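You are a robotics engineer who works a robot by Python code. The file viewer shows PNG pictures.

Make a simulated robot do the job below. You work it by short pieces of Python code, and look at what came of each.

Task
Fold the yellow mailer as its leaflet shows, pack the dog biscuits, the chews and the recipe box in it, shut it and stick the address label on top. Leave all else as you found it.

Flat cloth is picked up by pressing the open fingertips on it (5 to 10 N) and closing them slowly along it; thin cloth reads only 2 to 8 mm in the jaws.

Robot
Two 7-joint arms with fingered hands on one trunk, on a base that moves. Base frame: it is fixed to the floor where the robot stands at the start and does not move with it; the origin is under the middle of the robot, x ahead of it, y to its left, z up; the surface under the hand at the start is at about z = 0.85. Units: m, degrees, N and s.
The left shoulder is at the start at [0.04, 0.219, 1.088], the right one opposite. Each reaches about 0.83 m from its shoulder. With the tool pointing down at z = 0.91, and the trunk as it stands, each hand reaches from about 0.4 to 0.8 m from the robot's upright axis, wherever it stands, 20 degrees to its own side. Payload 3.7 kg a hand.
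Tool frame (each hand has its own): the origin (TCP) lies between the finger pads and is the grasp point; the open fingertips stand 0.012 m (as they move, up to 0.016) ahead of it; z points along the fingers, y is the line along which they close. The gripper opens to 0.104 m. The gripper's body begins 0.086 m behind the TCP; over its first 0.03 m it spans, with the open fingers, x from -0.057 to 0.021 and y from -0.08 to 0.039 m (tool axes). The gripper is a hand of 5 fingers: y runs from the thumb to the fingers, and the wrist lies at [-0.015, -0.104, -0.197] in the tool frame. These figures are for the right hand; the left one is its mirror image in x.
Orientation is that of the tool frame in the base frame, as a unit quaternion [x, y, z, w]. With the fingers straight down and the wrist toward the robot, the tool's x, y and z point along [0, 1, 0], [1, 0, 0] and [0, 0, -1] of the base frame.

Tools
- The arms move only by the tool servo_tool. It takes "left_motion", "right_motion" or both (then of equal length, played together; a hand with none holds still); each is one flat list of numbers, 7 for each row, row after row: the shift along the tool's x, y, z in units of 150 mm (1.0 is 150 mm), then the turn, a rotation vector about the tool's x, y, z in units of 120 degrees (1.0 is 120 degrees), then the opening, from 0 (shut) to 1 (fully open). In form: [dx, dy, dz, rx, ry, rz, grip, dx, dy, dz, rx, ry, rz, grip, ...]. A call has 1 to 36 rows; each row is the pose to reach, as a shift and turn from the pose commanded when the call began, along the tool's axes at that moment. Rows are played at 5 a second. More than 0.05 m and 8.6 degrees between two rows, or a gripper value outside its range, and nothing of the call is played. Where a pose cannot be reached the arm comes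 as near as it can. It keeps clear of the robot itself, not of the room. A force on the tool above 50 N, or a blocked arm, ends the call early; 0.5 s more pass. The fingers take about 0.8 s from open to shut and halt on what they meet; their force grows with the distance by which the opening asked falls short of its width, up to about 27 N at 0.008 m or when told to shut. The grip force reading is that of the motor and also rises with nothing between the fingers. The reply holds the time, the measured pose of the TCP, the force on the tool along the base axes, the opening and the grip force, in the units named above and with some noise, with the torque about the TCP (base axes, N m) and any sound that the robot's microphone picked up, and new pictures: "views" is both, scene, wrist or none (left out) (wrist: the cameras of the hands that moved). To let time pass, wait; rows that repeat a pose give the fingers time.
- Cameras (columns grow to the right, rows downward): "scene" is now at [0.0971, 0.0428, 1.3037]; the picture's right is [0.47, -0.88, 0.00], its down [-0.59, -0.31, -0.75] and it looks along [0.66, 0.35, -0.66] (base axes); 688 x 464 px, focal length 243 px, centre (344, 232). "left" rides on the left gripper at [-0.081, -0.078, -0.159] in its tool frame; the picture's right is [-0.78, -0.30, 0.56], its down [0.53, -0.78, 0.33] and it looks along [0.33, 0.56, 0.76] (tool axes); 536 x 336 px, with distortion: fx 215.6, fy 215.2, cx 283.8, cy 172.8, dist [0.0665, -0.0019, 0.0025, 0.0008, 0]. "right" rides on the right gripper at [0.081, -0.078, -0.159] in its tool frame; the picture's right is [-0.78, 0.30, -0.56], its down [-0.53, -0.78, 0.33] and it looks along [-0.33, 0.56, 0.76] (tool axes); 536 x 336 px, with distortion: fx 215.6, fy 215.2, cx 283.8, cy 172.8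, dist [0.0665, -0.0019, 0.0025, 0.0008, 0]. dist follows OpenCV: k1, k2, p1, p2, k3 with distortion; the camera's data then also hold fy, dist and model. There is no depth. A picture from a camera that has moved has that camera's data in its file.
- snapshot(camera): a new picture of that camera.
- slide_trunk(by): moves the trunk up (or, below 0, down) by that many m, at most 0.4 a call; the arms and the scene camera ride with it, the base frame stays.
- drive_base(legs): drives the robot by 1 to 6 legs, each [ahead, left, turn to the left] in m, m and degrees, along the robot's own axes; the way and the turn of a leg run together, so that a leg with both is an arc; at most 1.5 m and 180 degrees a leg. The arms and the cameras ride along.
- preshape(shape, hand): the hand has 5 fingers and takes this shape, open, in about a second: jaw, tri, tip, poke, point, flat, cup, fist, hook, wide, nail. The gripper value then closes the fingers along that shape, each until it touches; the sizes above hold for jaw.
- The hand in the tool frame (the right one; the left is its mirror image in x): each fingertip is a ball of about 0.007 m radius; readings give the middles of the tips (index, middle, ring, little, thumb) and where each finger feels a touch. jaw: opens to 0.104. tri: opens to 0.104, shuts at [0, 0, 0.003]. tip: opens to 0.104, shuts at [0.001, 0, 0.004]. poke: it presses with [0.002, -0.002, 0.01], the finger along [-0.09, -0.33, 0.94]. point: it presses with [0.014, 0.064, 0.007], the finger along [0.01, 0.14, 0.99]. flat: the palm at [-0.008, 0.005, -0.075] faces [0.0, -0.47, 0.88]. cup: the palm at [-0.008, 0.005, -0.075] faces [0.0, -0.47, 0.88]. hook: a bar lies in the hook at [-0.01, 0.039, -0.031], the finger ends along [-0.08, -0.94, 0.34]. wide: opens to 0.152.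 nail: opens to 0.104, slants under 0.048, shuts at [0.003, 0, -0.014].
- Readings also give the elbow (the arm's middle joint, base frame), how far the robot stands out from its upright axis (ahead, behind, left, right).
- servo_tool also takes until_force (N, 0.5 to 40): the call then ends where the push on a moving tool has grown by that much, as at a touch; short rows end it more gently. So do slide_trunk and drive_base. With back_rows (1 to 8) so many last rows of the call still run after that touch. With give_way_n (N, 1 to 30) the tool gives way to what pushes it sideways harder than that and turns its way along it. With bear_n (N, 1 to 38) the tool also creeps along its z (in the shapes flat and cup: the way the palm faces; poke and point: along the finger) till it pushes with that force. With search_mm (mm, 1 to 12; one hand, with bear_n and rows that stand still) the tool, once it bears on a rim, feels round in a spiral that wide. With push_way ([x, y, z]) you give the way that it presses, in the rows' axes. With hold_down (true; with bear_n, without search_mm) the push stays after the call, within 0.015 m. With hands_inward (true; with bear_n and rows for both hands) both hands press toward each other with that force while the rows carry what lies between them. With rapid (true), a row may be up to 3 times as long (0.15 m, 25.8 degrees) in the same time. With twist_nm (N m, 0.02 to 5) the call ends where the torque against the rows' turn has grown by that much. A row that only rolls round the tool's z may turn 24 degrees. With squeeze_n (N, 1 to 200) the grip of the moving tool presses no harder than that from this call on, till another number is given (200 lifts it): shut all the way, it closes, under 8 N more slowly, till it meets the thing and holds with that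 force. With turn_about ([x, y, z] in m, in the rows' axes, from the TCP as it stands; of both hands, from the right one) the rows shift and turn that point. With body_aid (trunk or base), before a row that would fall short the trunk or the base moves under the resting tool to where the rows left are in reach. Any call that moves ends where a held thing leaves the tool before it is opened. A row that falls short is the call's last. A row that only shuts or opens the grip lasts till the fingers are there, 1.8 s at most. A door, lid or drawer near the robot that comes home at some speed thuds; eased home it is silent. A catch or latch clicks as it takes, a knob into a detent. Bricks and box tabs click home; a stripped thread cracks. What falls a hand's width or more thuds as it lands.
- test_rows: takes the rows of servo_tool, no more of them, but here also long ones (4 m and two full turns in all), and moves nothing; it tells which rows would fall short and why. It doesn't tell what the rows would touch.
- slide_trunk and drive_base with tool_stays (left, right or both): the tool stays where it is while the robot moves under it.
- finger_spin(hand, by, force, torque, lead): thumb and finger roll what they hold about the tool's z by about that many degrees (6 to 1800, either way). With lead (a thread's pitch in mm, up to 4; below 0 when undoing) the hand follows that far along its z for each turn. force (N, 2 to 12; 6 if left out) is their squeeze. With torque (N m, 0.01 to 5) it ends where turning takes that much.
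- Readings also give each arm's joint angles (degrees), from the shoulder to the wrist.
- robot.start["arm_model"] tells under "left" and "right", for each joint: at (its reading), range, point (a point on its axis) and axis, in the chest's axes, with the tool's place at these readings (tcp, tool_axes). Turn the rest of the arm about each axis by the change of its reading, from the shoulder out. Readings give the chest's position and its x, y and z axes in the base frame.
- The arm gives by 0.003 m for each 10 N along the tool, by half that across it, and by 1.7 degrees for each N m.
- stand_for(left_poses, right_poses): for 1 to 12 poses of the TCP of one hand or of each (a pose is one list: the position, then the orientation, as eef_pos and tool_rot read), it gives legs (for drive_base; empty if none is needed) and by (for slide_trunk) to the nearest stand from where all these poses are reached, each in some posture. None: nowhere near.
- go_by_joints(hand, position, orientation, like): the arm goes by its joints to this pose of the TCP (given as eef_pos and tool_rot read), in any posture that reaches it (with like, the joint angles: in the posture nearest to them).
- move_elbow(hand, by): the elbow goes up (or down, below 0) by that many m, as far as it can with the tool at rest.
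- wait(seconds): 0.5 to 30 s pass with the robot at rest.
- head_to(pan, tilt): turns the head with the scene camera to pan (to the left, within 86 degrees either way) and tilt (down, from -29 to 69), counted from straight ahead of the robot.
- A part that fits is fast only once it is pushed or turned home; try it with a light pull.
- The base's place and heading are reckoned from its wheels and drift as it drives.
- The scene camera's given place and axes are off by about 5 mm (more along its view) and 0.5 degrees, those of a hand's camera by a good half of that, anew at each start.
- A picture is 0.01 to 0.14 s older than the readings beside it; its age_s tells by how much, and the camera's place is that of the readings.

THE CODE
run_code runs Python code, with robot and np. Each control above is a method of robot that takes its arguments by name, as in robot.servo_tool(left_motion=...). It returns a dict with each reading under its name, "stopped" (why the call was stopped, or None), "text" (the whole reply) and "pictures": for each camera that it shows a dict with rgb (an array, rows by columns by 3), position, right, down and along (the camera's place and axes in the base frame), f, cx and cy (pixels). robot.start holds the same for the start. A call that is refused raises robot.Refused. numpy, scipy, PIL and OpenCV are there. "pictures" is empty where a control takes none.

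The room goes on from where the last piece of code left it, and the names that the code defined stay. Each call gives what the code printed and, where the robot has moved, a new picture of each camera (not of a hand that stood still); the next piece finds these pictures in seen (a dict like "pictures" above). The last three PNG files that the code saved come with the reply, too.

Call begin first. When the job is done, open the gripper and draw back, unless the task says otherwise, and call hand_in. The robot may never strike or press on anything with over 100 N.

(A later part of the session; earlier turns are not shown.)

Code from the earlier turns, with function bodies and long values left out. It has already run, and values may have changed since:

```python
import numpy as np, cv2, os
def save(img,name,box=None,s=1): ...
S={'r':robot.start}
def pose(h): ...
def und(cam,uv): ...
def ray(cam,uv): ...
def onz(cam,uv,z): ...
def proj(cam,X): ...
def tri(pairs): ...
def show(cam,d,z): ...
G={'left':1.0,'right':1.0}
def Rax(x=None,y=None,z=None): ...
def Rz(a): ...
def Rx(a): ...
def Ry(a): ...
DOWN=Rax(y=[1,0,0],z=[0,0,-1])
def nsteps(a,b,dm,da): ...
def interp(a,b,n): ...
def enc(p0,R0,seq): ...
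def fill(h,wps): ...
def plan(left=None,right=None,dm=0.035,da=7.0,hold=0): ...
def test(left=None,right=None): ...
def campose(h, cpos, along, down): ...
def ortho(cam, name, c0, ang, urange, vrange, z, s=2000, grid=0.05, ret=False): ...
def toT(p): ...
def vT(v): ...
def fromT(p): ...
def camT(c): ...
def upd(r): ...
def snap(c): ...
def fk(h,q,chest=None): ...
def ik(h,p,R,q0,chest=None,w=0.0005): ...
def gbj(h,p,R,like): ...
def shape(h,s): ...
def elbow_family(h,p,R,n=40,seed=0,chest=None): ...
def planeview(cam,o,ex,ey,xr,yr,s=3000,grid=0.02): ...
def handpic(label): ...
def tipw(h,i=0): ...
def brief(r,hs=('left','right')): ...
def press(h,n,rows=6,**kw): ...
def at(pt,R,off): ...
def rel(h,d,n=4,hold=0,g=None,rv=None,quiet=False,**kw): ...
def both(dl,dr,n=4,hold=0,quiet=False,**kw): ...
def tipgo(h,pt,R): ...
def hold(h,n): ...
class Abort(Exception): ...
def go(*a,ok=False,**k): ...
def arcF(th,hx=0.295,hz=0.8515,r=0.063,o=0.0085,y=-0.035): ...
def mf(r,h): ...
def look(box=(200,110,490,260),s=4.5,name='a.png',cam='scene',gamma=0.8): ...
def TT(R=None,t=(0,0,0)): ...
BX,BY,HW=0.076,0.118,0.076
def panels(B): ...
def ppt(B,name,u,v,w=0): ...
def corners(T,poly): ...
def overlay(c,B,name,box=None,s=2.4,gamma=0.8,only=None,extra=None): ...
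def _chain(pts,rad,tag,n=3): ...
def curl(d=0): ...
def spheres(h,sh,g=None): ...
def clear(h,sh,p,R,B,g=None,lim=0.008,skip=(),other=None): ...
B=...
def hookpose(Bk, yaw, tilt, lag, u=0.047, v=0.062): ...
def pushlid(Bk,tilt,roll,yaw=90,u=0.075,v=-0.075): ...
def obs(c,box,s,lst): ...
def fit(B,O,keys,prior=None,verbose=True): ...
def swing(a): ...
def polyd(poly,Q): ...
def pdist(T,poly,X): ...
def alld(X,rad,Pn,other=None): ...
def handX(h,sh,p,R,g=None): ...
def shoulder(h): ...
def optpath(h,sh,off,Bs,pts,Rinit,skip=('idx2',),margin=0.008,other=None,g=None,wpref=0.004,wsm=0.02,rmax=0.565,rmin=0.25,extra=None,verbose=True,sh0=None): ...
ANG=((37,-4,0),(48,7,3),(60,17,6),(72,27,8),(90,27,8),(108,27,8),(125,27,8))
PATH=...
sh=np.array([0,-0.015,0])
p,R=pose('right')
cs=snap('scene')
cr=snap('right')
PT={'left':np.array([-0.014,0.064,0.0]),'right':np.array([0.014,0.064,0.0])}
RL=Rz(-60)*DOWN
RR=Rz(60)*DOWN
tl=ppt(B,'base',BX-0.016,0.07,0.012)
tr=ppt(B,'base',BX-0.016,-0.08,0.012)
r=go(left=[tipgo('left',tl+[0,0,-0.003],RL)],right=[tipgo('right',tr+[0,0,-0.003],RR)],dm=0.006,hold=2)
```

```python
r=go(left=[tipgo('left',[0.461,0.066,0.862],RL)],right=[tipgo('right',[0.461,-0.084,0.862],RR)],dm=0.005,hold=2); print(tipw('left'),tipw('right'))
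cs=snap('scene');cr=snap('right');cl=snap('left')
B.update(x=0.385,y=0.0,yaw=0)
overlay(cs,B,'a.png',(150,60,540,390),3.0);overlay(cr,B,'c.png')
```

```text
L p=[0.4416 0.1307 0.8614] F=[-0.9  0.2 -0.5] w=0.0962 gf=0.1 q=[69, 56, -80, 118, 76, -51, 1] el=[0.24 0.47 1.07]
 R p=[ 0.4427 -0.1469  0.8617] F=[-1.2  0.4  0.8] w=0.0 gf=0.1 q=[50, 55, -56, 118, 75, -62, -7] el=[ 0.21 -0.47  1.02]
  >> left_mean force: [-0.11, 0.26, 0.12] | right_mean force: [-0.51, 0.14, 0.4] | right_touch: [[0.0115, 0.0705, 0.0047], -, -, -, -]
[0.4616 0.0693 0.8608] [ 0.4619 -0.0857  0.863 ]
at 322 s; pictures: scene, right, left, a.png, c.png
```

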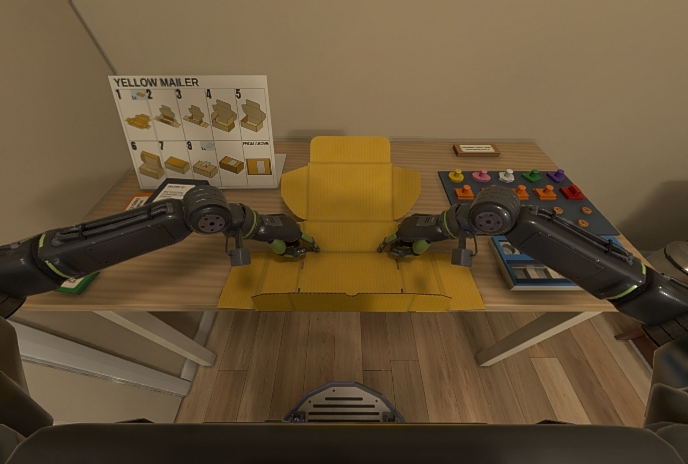

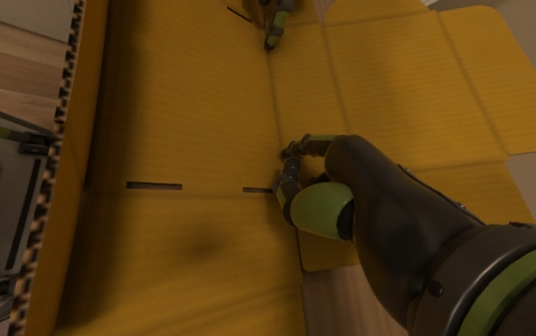

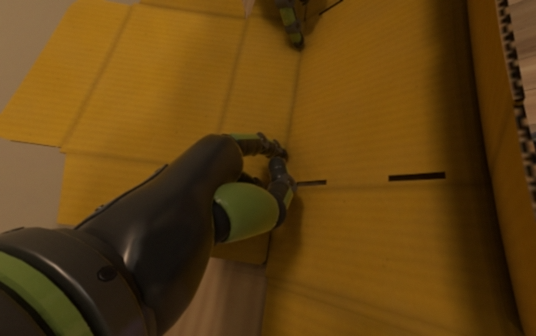

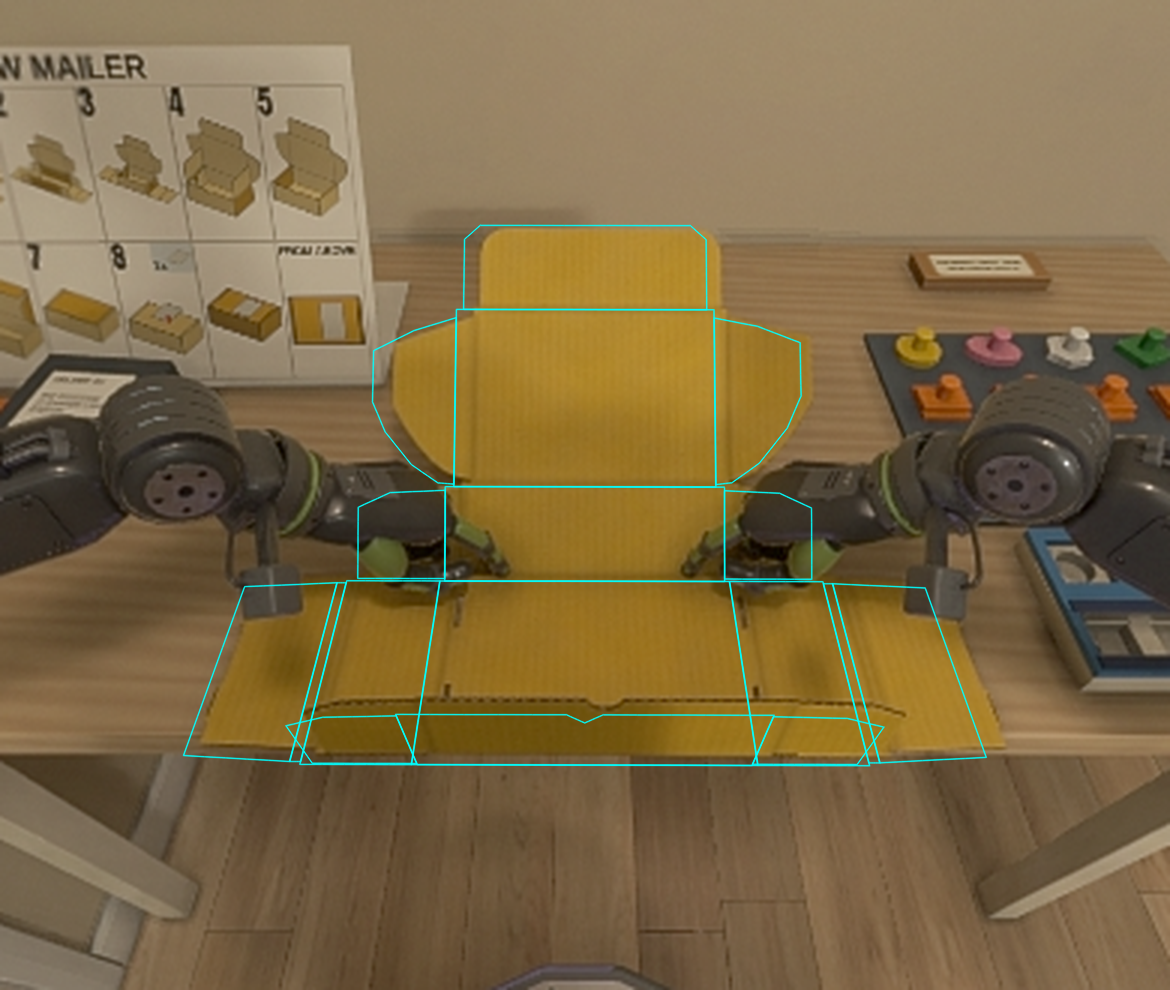

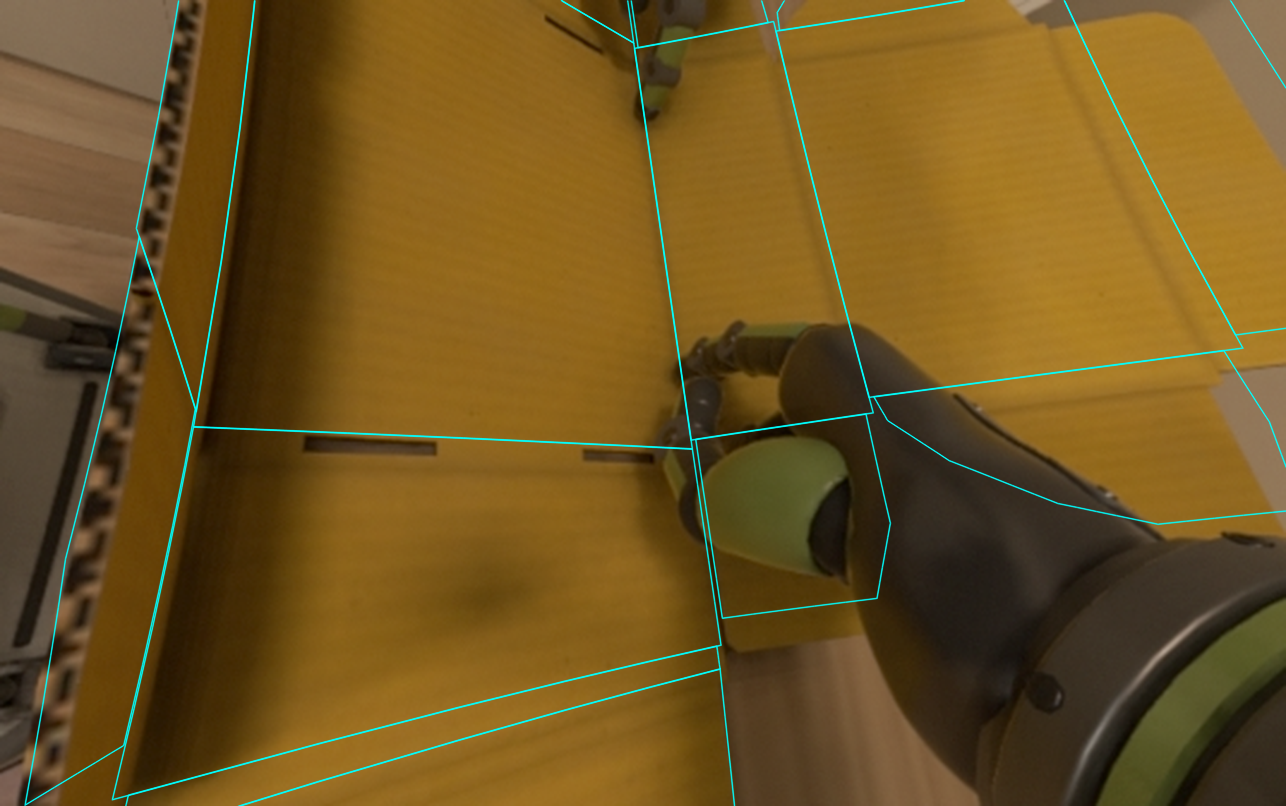

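```python
B.update(x=0.388,y=-0.012,yaw=0,back=37)
r=go(left=[tipgo('left',[0.44,0.08,0.90],RL),tipgo('left',[0.42,0.20,1.01],RL)],right=[tipgo('right',[0.44,-0.10,0.90],RR),tipgo('right',[0.43,-0.24,1.03],RR)],dm=0.025)
shape('left','jaw')
RLj=Rz(-18)*DOWN; pLj=np.array([0.392,0.222,0.8635])
print(ik('left',pLj,RLj,S['r']['left_joint angles']))
Bs=[dict(B,back=a,lid=l,tuck=t) for a,l,t in ANG]
for b in Bs[3:]+[dict(B,back=116,lid=27,tuck=8)]: print(clear('left','jaw',pLj,RLj,b,g=0.8,lim=0.02))
test(left=[(pLj+[0,0,0.1],RLj,0.8),(pLj,RLj,0.8)])
```

```text
L p=[0.3986 0.2614 1.0104] F=[-0.5 -0.1 -0.1] w=0.0962 gf=0.1 q=[80, 80, -65, 120, 108, -69, -20] el=[0.13 0.53 1.14]
 R p=[ 0.4088 -0.3011  1.0333] F=[0.4 0.9 1. ] w=0.0 gf=0.1 q=[59, 80, -38, 114, 110, -78, -26] el=[ 0.13 -0.53  1.12]
  off right [-0.0013  0.0013  0.0033] 0.3
left jaw 0.0948 [[-0.0062, 0.0552, 0.0045], [0.0119, 0.0499, 0.0052], [0.0278, 0.053, 0.0016], [0.0431, 0.0478, -0.0147], [-0.0017, -0.0557, 0.0027]]
(array([ 52.7,  74.2, -69.8, 138. ,  43.1, -61.4,  52.7]), 0.0, 0.0, array([0.145, 0.519, 1.085]))
{'idx2-sL': 13, 'idx1-tL': 18, 'idx2-tL': 6, 'idx1-iL': 16, 'idx2-iL': 0, 'mid1-iL': 17, 'mid2-iL': 0, 'rng1-iL': 19, 'rng2-iL': 4, 'thb1-iL': 20, 'thb2-iL': 1, 'idx1-table': 19, 'idx2-table': 3, 'mid1-table': 20, 'mid2-table': 3, 'rng2-table': 7, 'thb2-table': 4}
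{'idx2-sL': 13, 'idx1-tL': 18, 'idx2-tL': 6, 'idx1-iL': 16, 'idx2-iL': 0, 'mid1-iL': 17, 'mid2-iL': 0, 'rng1-iL': 19, 'rng2-iL': 4, 'thb1-iL': 20, 'thb2-iL': 1, 'idx1-table': 19, 'idx2-table': 3, 'mid1-table': 20, 'mid2-table': 3, 'rng2-table': 7, 'thb2-table': 4}
{'idx2-sL': 13, 'idx1-tL': 18, 'idx2-tL': 6, 'idx1-iL': 16, 'idx2-iL': 0, 'mid1-iL': 17, 'mid2-iL': 0, 'rng1-iL': 19, 'rng2-iL': 4, 'thb1-iL': 20, 'thb2-iL': 1, 'idx1-table': 19, 'idx2-table': 3, 'mid1-table': 20, 'mid2-table': 3, 'rng2-table': 7, 'thb2-table': 4}
{'idx0-eBL': 17, 'idx1-eBL': 17, 'idx2-sL': 13, 'idx1-tL': 18, 'idx2-tL': 6, 'idx1-iL': 16, 'idx2-iL': 0, 'mid1-iL': 17, 'mid2-iL': 0, 'rng1-iL': 19, 'rng2-iL': 4, 'thb1-iL': 20, 'thb2-iL': 1, 'idx1-table': 19, 'idx2-table': 3, 'mid1-table': 20, 'mid2-table': 3, 'rng2-table': 7, 'thb2-table': 4}
{'idx0-eBL': 18, 'idx1-eBL': 19, 'idx2-sL': 13, 'idx1-tL': 18, 'idx2-tL': 6, 'idx1-iL': 16, 'idx2-iL': 0, 'mid1-iL': 17, 'mid2-iL': 0, 'rng1-iL': 19, 'rng2-iL': 4, 'thb1-iL': 20, 'thb2-iL': 1, 'idx1-table': 19, 'idx2-table': 3, 'mid1-table': 20, 'mid2-table': 3, 'rng2-table': 7, 'thb2-table': 4}
every row is in reach
left fingertips at the last pose, as now bent (base frame): [[0.524, 0.168, 0.86], [0.529, 0.185, 0.86], [0.531, 0.202, 0.863], [0.528, 0.216, 0.881], [0.411, 0.188, 0.862]]
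at 325 s; pictures: scene, right, left
```

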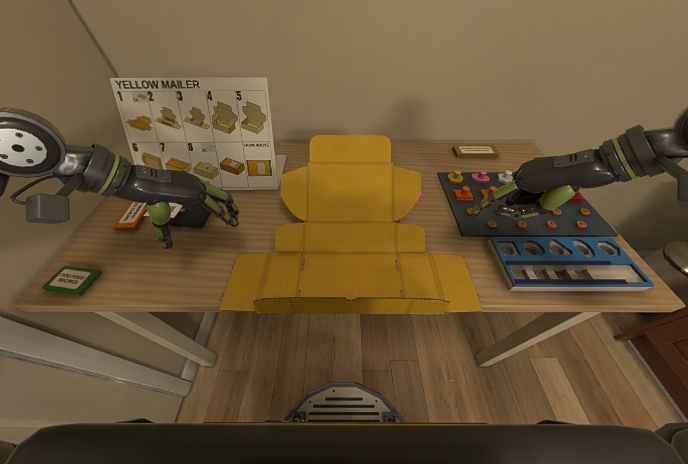

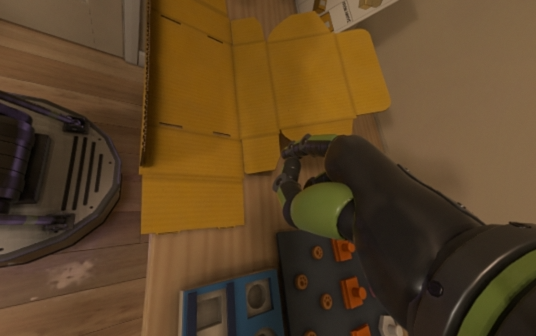

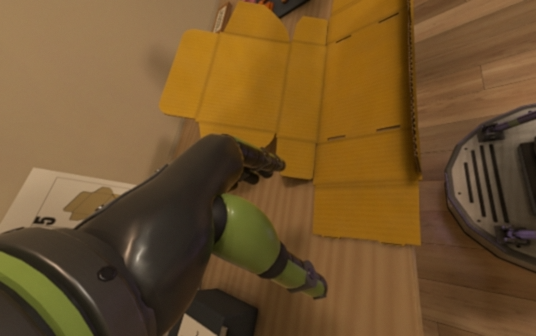

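```python
cs=snap('scene');cr=snap('right');cl=snap('left')
overlay(cr,B,'a.png');overlay(cl,B,'b.png')
r=go(left=[(pLj+[0,0,0.09],RLj,0.8),(pLj+[0,0,0.012],RLj,0.8)],dm=0.025)
r=rel('left',[0,0,-0.022],n=8,until_force=3); assert r['stopped']
r=hold('left',26)
pts=[ppt(b,'tuck',0.032,-0.072,-0.0105) for b in Bs]
Ri=[Rz(y)*Ry(-60)*DOWN for y in (80,85,88,90,92,92,92)]
PATH=optpath('right','point',PT['right'],Bs,pts,Ri,skip=('idx2','idx1'),other=('left','jaw',pLj,RLj,0.8),wpref=0.015)
```

```text
L p=[0.3924 0.2232 0.8762] F=[-0.3 -0.7  0. ] w=0.0829 gf=0.1 q=[66, 75, -81, 139, 46, -61, 55] el=[0.15 0.52 1.1 ]
 L p=[0.3936 0.221  0.8652] F=[-0.9 -0.4  1.6] w=0.0828 gf=0.1 q=[64, 75, -82, 138, 43, -60, 56] el=[0.15 0.52 1.1 ]
  >> left_touch: [-, [0.0071, 0.0499, 0.0125], -, -, -]
  STOP stopped in row 7 (left hand): the force on the tool changed by as much as was asked; the commanded pose now lies on the row's line, as far along as th
 L p=[0.3927 0.2201 0.8635] F=[-2.1  1.5 28. ] w=0.0821 gf=0.1 q=[64, 74, -82, 138, 41, -60, 56] el=[0.16 0.52 1.09]
  >> left_mean force: [-0.17, 0.01, 21.49] | left_still pressing with: 26 | left_touch: [-, [0.0094, 0.0483, 0.0122], -, -, [-0.0031, -0.0571, 0.0107]] | right_mean force: [0.03, 0.13, 0.18]
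0 [ 0.688 -0.132  0.943] [ 82. -48. -25.] [51, 24, -26, 52, 118, -59, -97] 0.0 [ 0.3  -0.34  0.97] {'thb2-lid': 3, 'idx1-tuck': -4, 'idx2-tuck': -9, 'thb2-tuck': 0}
1 [ 0.639 -0.125  1.002] [ 89. -54. -16.] [55, 25, -26, 53, 125, -73, -88] 0.0 [ 0.31 -0.35  0.99] {'idx0-tuck': 2, 'idx1-tuck': -9, 'idx2-tuck': -6, 'thb2-tuck': 3}
2 [ 0.566 -0.117  1.039] [ 94. -59.  -5.] [52, 29, -26, 63, 132, -80, -77] 0.0 [ 0.29 -0.36  0.98] {'idx0-tuck': 2, 'idx1-tuck': -2, 'idx2-tuck': 0}
3 [ 0.482 -0.119  1.052] [ 95. -56.  -4.] [42, 38, -23, 88, 135, -74, -67] 0.0 [ 0.24 -0.41  0.96] {'idx2-tuck': 2, 'thb2-tuck': 3}
4 [ 0.405 -0.121  1.041] [ 95. -54.  -3.] [29, 47, -18, 107, 136, -68, -64] 0.0 [ 0.18 -0.45  0.96] {'idx2-tuck': 2, 'thb2-tuck': 3}
5 [ 0.334 -0.124  1.008] [ 95. -51.  -3.] [10, 53, -8, 121, 136, -63, -67] 0.0 [ 0.11 -0.47  0.95] {'idx2-tuck': 2, 'thb2-tuck': 4}
6 [ 0.279 -0.126  0.958] [ 94. -48.  -4.] [-12, 54, 2, 130, 132, -62, -74] 0.0 [ 0.04 -0.48  0.95] {'idx2-tuck': 2}
at 332 s; pictures: scene, left, a.png, b.png
```

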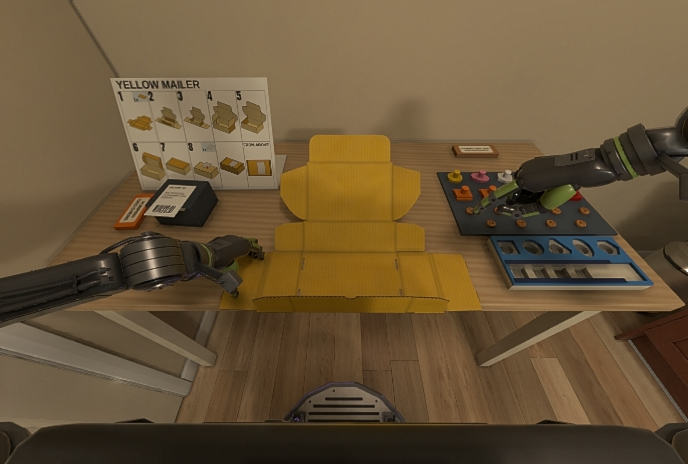

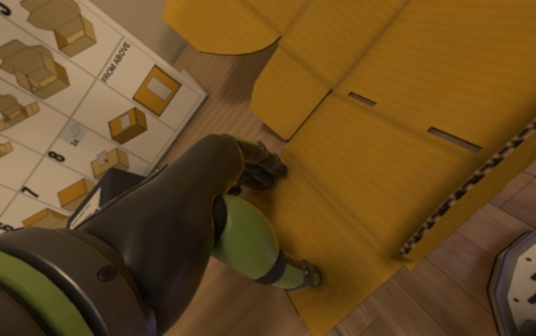

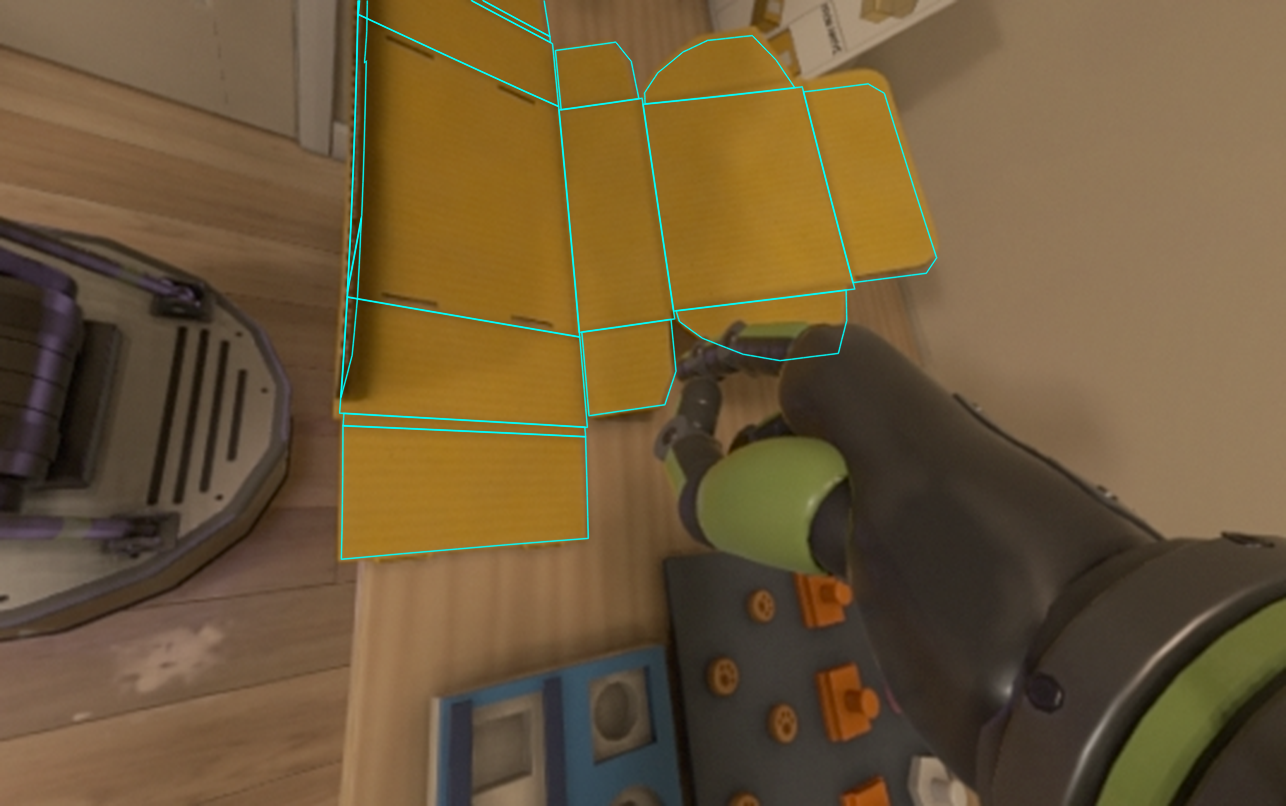

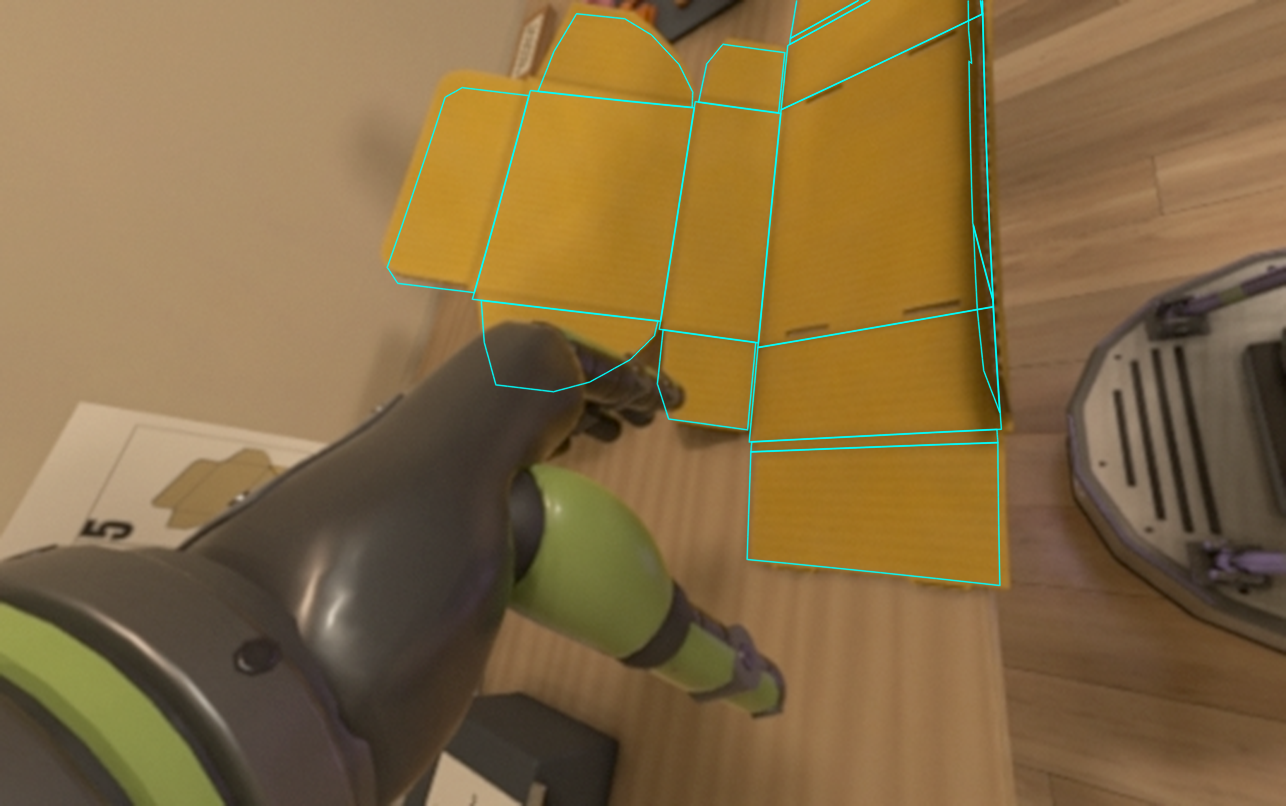

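```python
p,R=PATH[0]; n0=panels(Bs[0])['tuck'][0][:3,2]; pin=p-0.012*n0
r=go(right=[(p+[-0.03,-0.11,0.05],R)],dm=0.025,da=6)
if r['right_elbow'][2]<1.03: r=upd(robot.move_elbow(hand='right',by=float(1.04-r['right_elbow'][2]))); brief(r,['right'])
r=go(right=[(pin+[0,-0.07,0],R),(pin,R)],dm=0.012,hold=1)
r=go(right=[PATH[0],PATH[1],PATH[2]],dm=0.01,da=3,hold=2); print(mf(r,'right'))
assert r.get('right_touch')
r=go(right=[PATH[3]],dm=0.012,da=3,hold=2); print(mf(r,'right'))
cs=snap('scene');cr=snap('right');cl=snap('left')
overlay(cs,Bs[3],'a.png',(150,40,540,370),3.0);overlay(cl,Bs[3],'c.png')
```

```text
R p=[ 0.6599 -0.2435  0.992 ] F=[-0.4  0.2  0.4] w=0.0 gf=0.1 q=[53, 38, -27, 55, 128, -67, -94] el=[ 0.27 -0.4   1.  ]
  >> left_still pressing with: 26 | left_touch: [-, [0.0081, 0.0498, 0.0124], -, -, [-0.0028, -0.0549, 0.0099]]
 R p=[ 0.6601 -0.2434  0.9923] F=[-0.7  0.3 -0.5] w=0.0 gf=0.1 q=[62, 45, -52, 54, 151, -60, -103] el=[ 0.27 -0.43  1.04]
  >> left_still pressing with: 26 | left_touch: [-, [0.0082, 0.05, 0.0122], -, -, [-0.0039, -0.056, 0.0098]]
 R p=[ 0.6946 -0.1307  0.9336] F=[-0.4  0.8  0.4] w=0.0 gf=0.1 q=[56, 27, -42, 48, 135, -55, -104] el=[ 0.31 -0.36  0.99]
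  >> left_still pressing with: 26 | left_touch: [-, [0.0078, 0.0499, 0.0121], -, -, [-0.0043, -0.0555, 0.0101]]
 R p=[ 0.566  -0.118   1.0383] F=[ 1.2 -0.2 -0.8] w=0.0 gf=0.1 q=[56, 33, -36, 64, 143, -77, -81] el=[ 0.29 -0.38  1.  ]
  >> left_mean force: [-3.73, 1.24, 25.08] | left_still pressing with: 26 | left_touch: [-, [0.0079, 0.0505, 0.0123], -, -, [-0.0044, -0.0565, 0.0104]] | right_mean force: [0.25, 0.22, -0.01] | right_touch: [[0.0213, 0.0576, -0.0313], -, -, -, -]
[ 0.29  0.17 -0.01]
 R p=[ 0.4842 -0.1197  1.0517] F=[-0.   0.3 -0.2] w=0.0959 gf=0.1 q=[46, 44, -33, 88, 144, -70, -73] el=[ 0.24 -0.43  0.99]
  >> left_mean force: [-3.74, 1.36, 25.26] | left_still pressing with: 26 | left_touch: [-, [0.0078, 0.0503, 0.0121], -, -, [-0.004, -0.0558, 0.0095]] | right_mean force: [0.42, 0.41, -0.29] | right_touch: [[0.0212, 0.0602, -0.0166], -, -, -, -]
[ 0.49  0.32 -0.29]
at 346 s; pictures: scene, right, a.png, c.png
```

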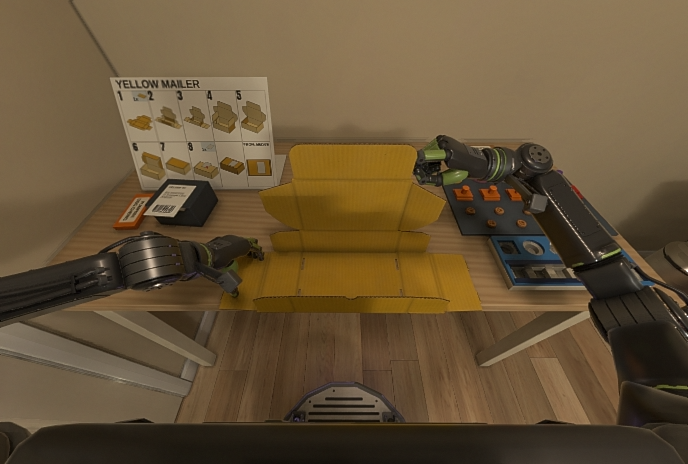

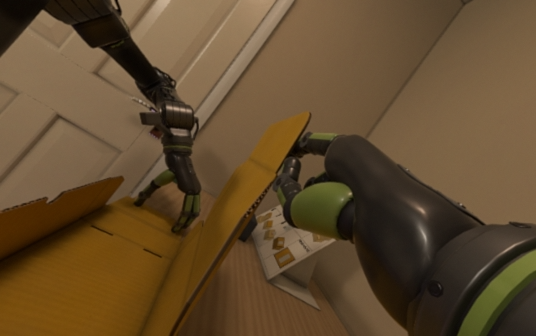

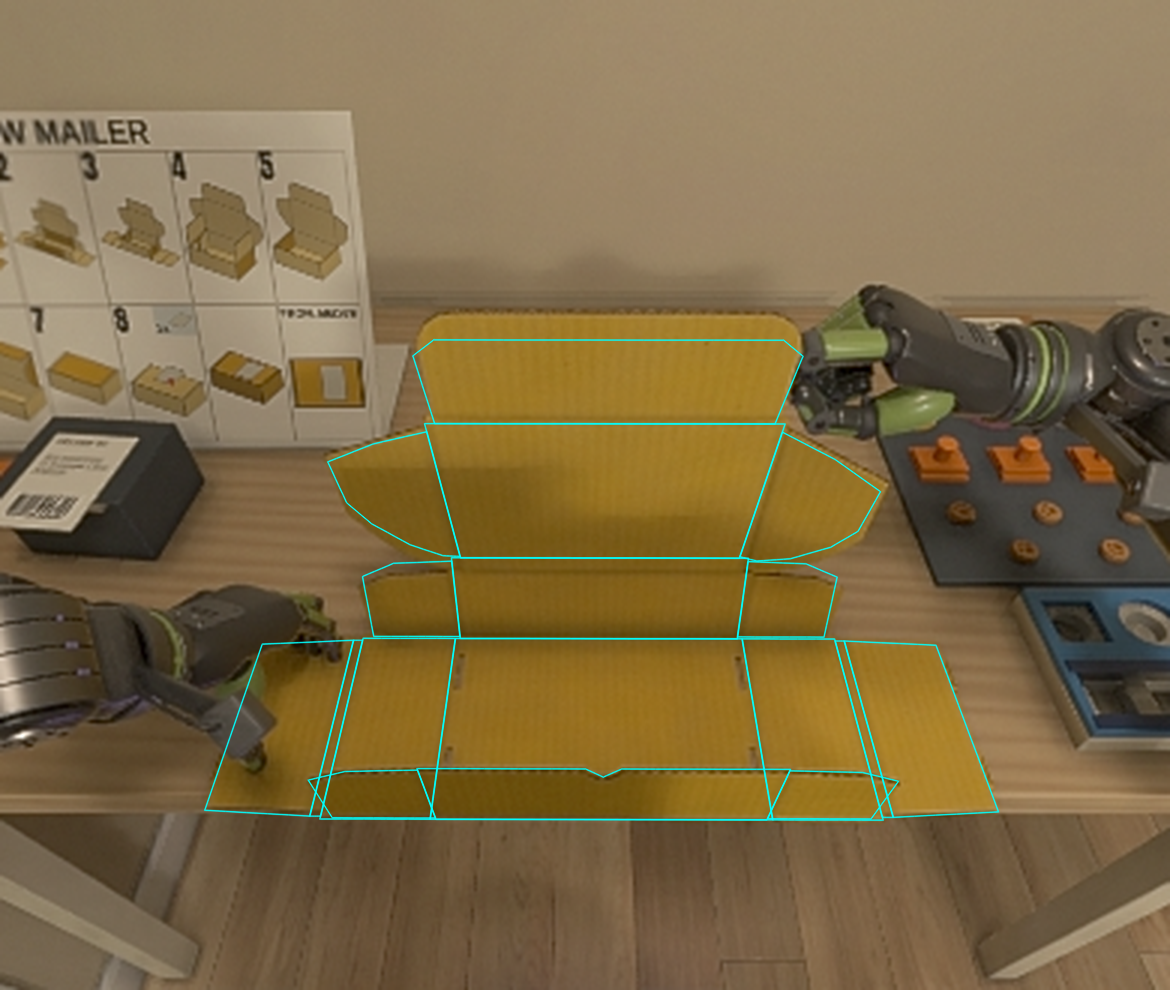

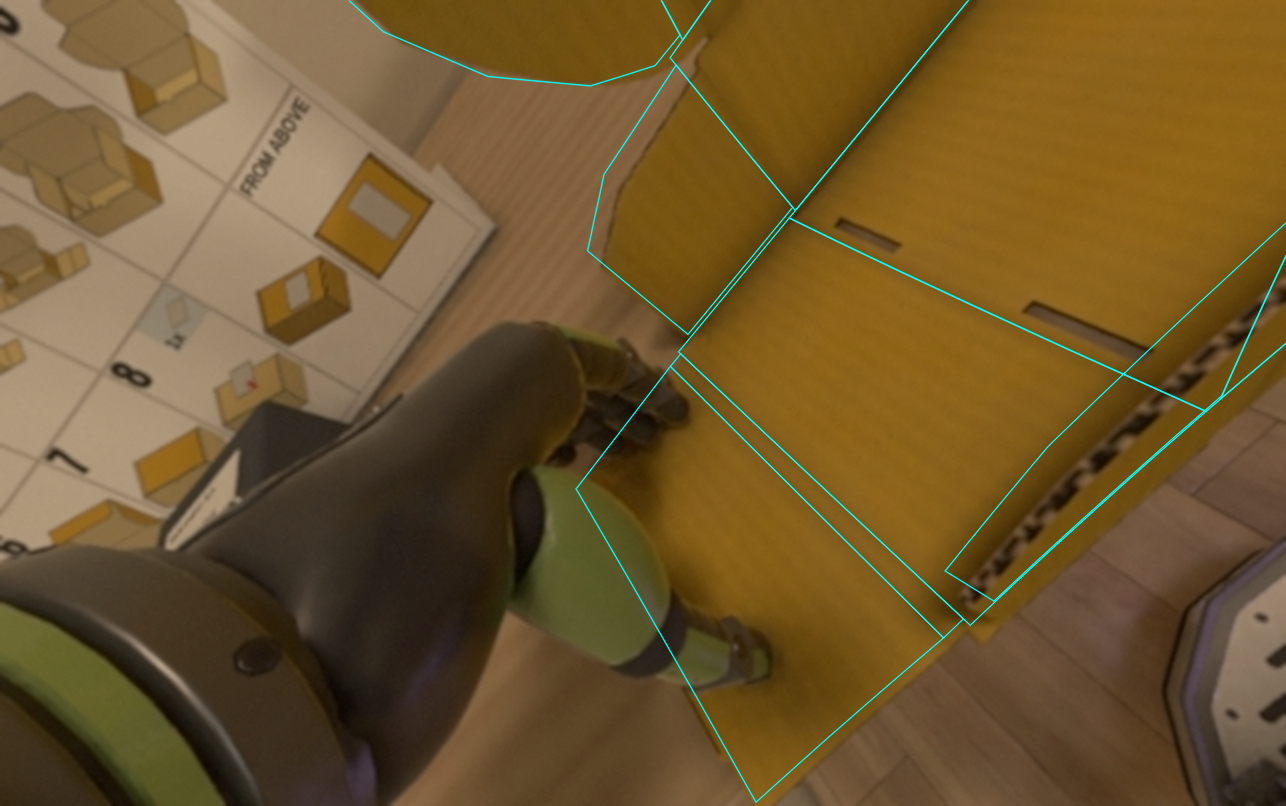

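```python
B.update(x=0.386,front=89)
def lidpose(a,l=19,t=3):
    b=dict(B,back=a,lid=l,tuck=t); pt=ppt(b,'tuck',0.034,-0.072,-0.0105)
    R=Rz(94)*Ry(-np.interp(a+l,[95,150],[56,48]))*Rx(-3)*DOWN
    return at(pt,R,PT['right']),R
r=go(right=[lidpose(a) for a in (86,95,104,112)],dm=0.012,da=3,hold=2); print(mf(r,'right'))
cs=snap('scene');cl=snap('left');cr=snap('right')
overlay(cl,dict(B,back=112,lid=19,tuck=3),'a.png');overlay(cr,dict(B,back=112,lid=19,tuck=3),'b.png')
r=go(right=[lidpose(112-10*k,19-6.5*k,3-k) for k in (1,2,3)]+[lidpose(75,0,0)],dm=0.02,da=3,hold=2); print(mf(r,'right'))
cl=snap('left');overlay(cl,dict(B,back=82,lid=0,tuck=0),'c.png')
```

```text
R p=[ 0.3344 -0.1234  1.0179] F=[-0.   0.8  0.6] w=0.0959 gf=0.1 q=[15, 63, -16, 122, 145, -57, -73] el=[ 0.11 -0.5   1.  ]
  >> left_mean force: [0.95, -0.66, 24.42] | left_still pressing with: 26 | left_touch: [[-0.0093, 0.0521, 0.0112], [0.0085, 0.0482, 0.0115], -, -, [-0.0034, -0.057, 0.0101]] | right_mean force: [0.45, -0.07, 0.48] | right_touch: [[0.018, 0.0591, 0.0033], -, -, -, -]
[ 0.43 -0.15  0.48]
 R p=[ 0.5596 -0.1202  1.0471] F=[ 0.1 -0.6  0.7] w=0.0959 gf=0.1 q=[56, 32, -32, 64, 137, -80, -75] el=[ 0.3  -0.38  1.  ]
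  >> left_mean force: [-0.08, -0.77, 25.79] | left_still pressing with: 26 | left_touch: [[-0.0093, 0.0518, 0.011], [0.0081, 0.0485, 0.011], -, -, [-0.003, -0.0582, 0.009]] | right_mean force: [0.04, -0.05, -0.06]
  off right [ 0.004  -0.0009  0.0008] 0.2
[ 0.03 -0.06 -0.06]
at 354 s; pictures: scene, right, a.png, b.png, c.png
```

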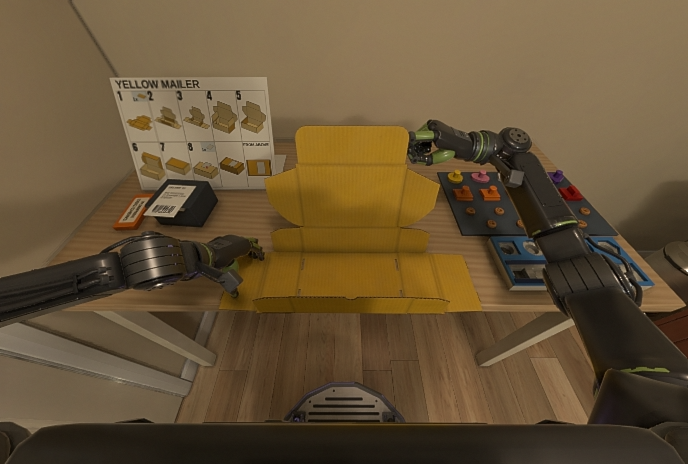

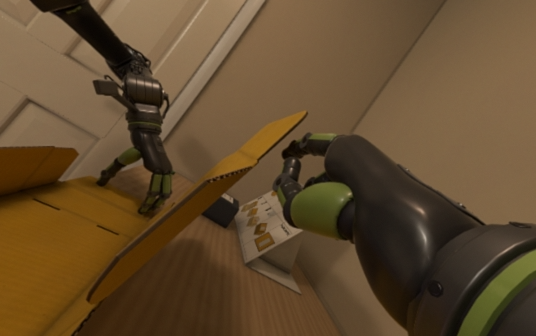

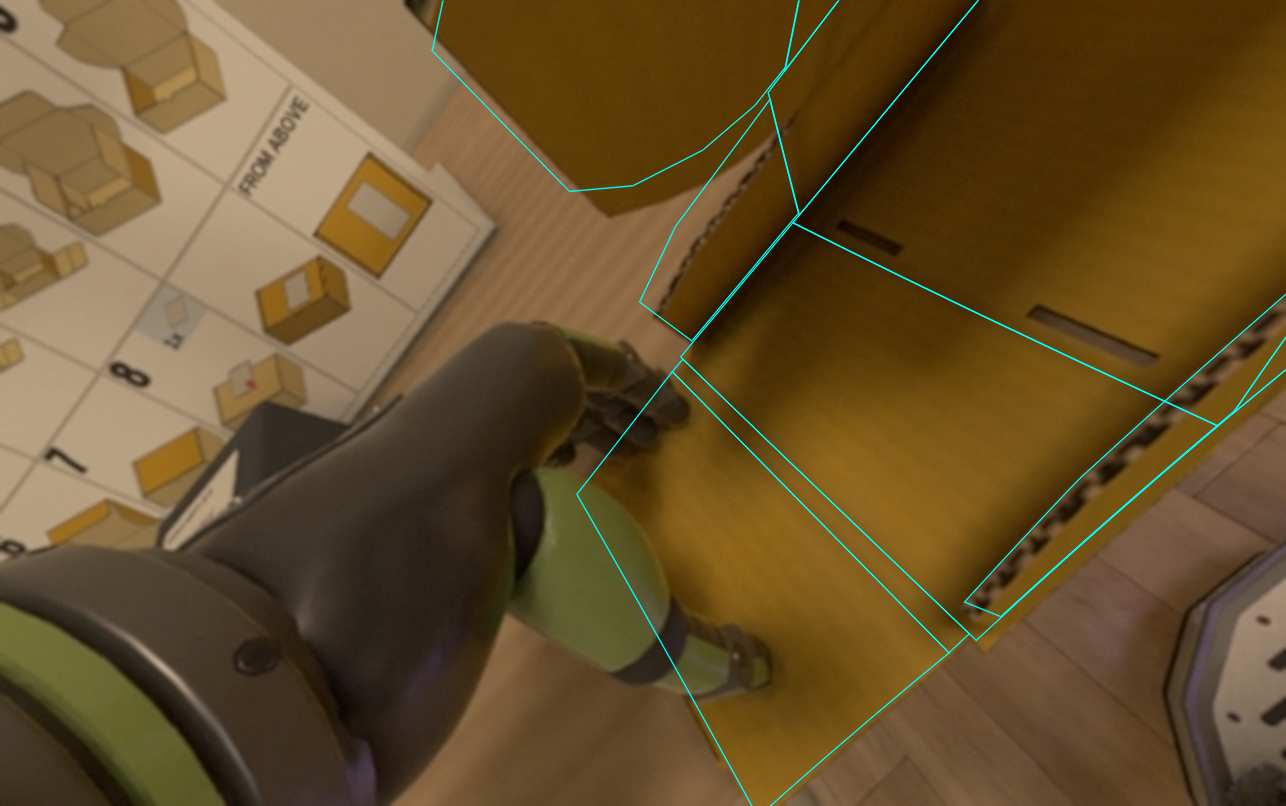

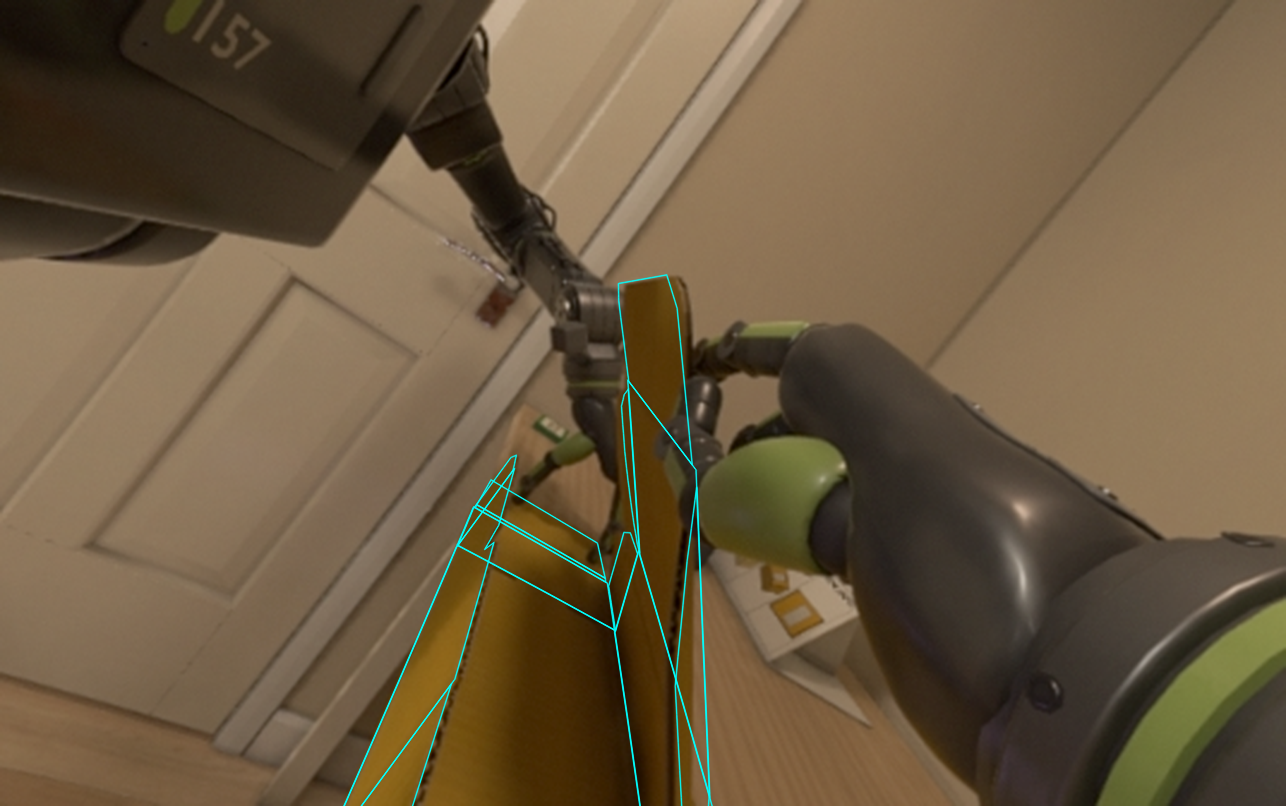

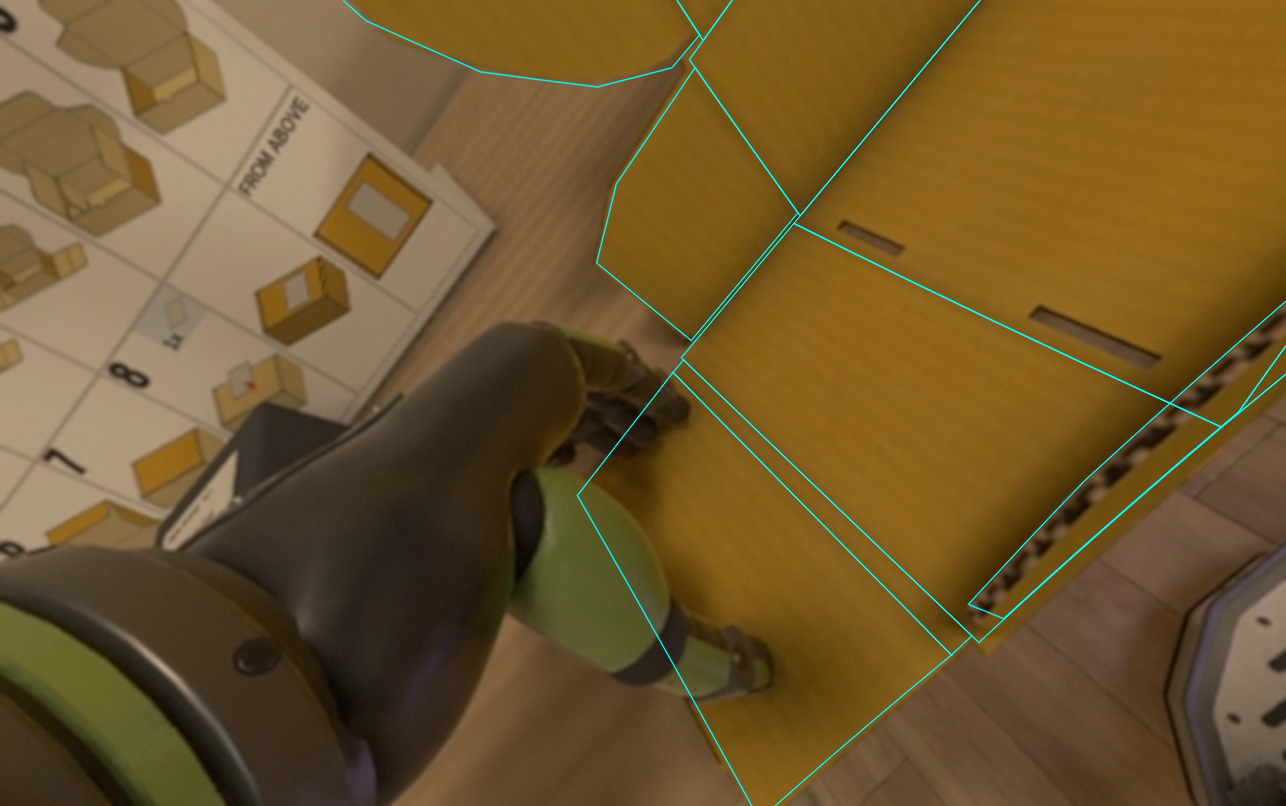

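```python
r=go(right=[lidpose(82,0,0),lidpose(92,6,1),lidpose(102,12,2),lidpose(112),lidpose(120.5)],dm=0.015,da=3,hold=2); print(mf(r,'right'))
r=go(right=[lidpose(120-10*k,19-6.5*k,3-k) for k in (1,2,3)]+[lidpose(83,0,0)],dm=0.02,da=3,hold=2); print(mf(r,'right'))
p,R=pose('right')
r=go(right=[(p+[0.01,-0.09,0.01],R),([0.45,-0.30,1.06],Rz(70)*Ry(-35)*DOWN)],dm=0.025)
B.update(back=90,lid=0,tuck=0)
cl=snap('left');overlay(cl,B,'a.png');cr=snap('right');overlay(cr,B,'b.png');cs=snap('scene');overlay(cs,B,'c.png',(150,60,540,360),3.0)
```

```text
R p=[ 0.3037 -0.1237  0.9933] F=[-0.4  0.4  0.4] w=0.0959 gf=0.1 q=[2, 64, -9, 127, 144, -56, -77] el=[ 0.08 -0.5   1.  ]
  >> left_mean force: [1.34, -0.38, 24.84] | left_still pressing with: 26 | left_touch: [-, [0.0078, 0.0478, 0.0106], -, -, [-0.0028, -0.0576, 0.01]] | right_mean force: [0.4, 0.33, 0.88] | right_touch: [[0.0174, 0.0591, 0.0036], -, -, -, -]
  off right [-0.003   0.0013 -0.0015] 0.3
[0.45 0.25 0.88]
 R p=[ 0.5217 -0.119   1.0554] F=[-1.   0.1  0.9] w=0.0959 gf=0.1 q=[50, 37, -29, 77, 137, -76, -70] el=[ 0.27 -0.4   0.99]
  >> left_mean force: [0.21, -0.57, 25.97] | left_still pressing with: 26 | left_touch: [[-0.0093, 0.0518, 0.0115], [0.0081, 0.0487, 0.0111], -, -, [-0.0026, -0.0576, 0.0093]] | right_mean force: [0.09, -0.05, 0.07]
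[ 0.08 -0.07  0.07]
 R p=[ 0.4487 -0.3016  1.0604] F=[-0.7 -0.1  0.6] w=0.0959 gf=0.0 q=[30, 76, -14, 97, 142, -68, -62] el=[ 0.12 -0.53  1.08]
  >> left_still pressing with: 26 | left_touch: [[-0.0089, 0.0522, 0.011], [0.0083, 0.0475, 0.0109], -, -, [-0.0023, -0.0585, 0.0099]]
at 366 s; pictures: scene, right, a.png, b.png, c.png
```

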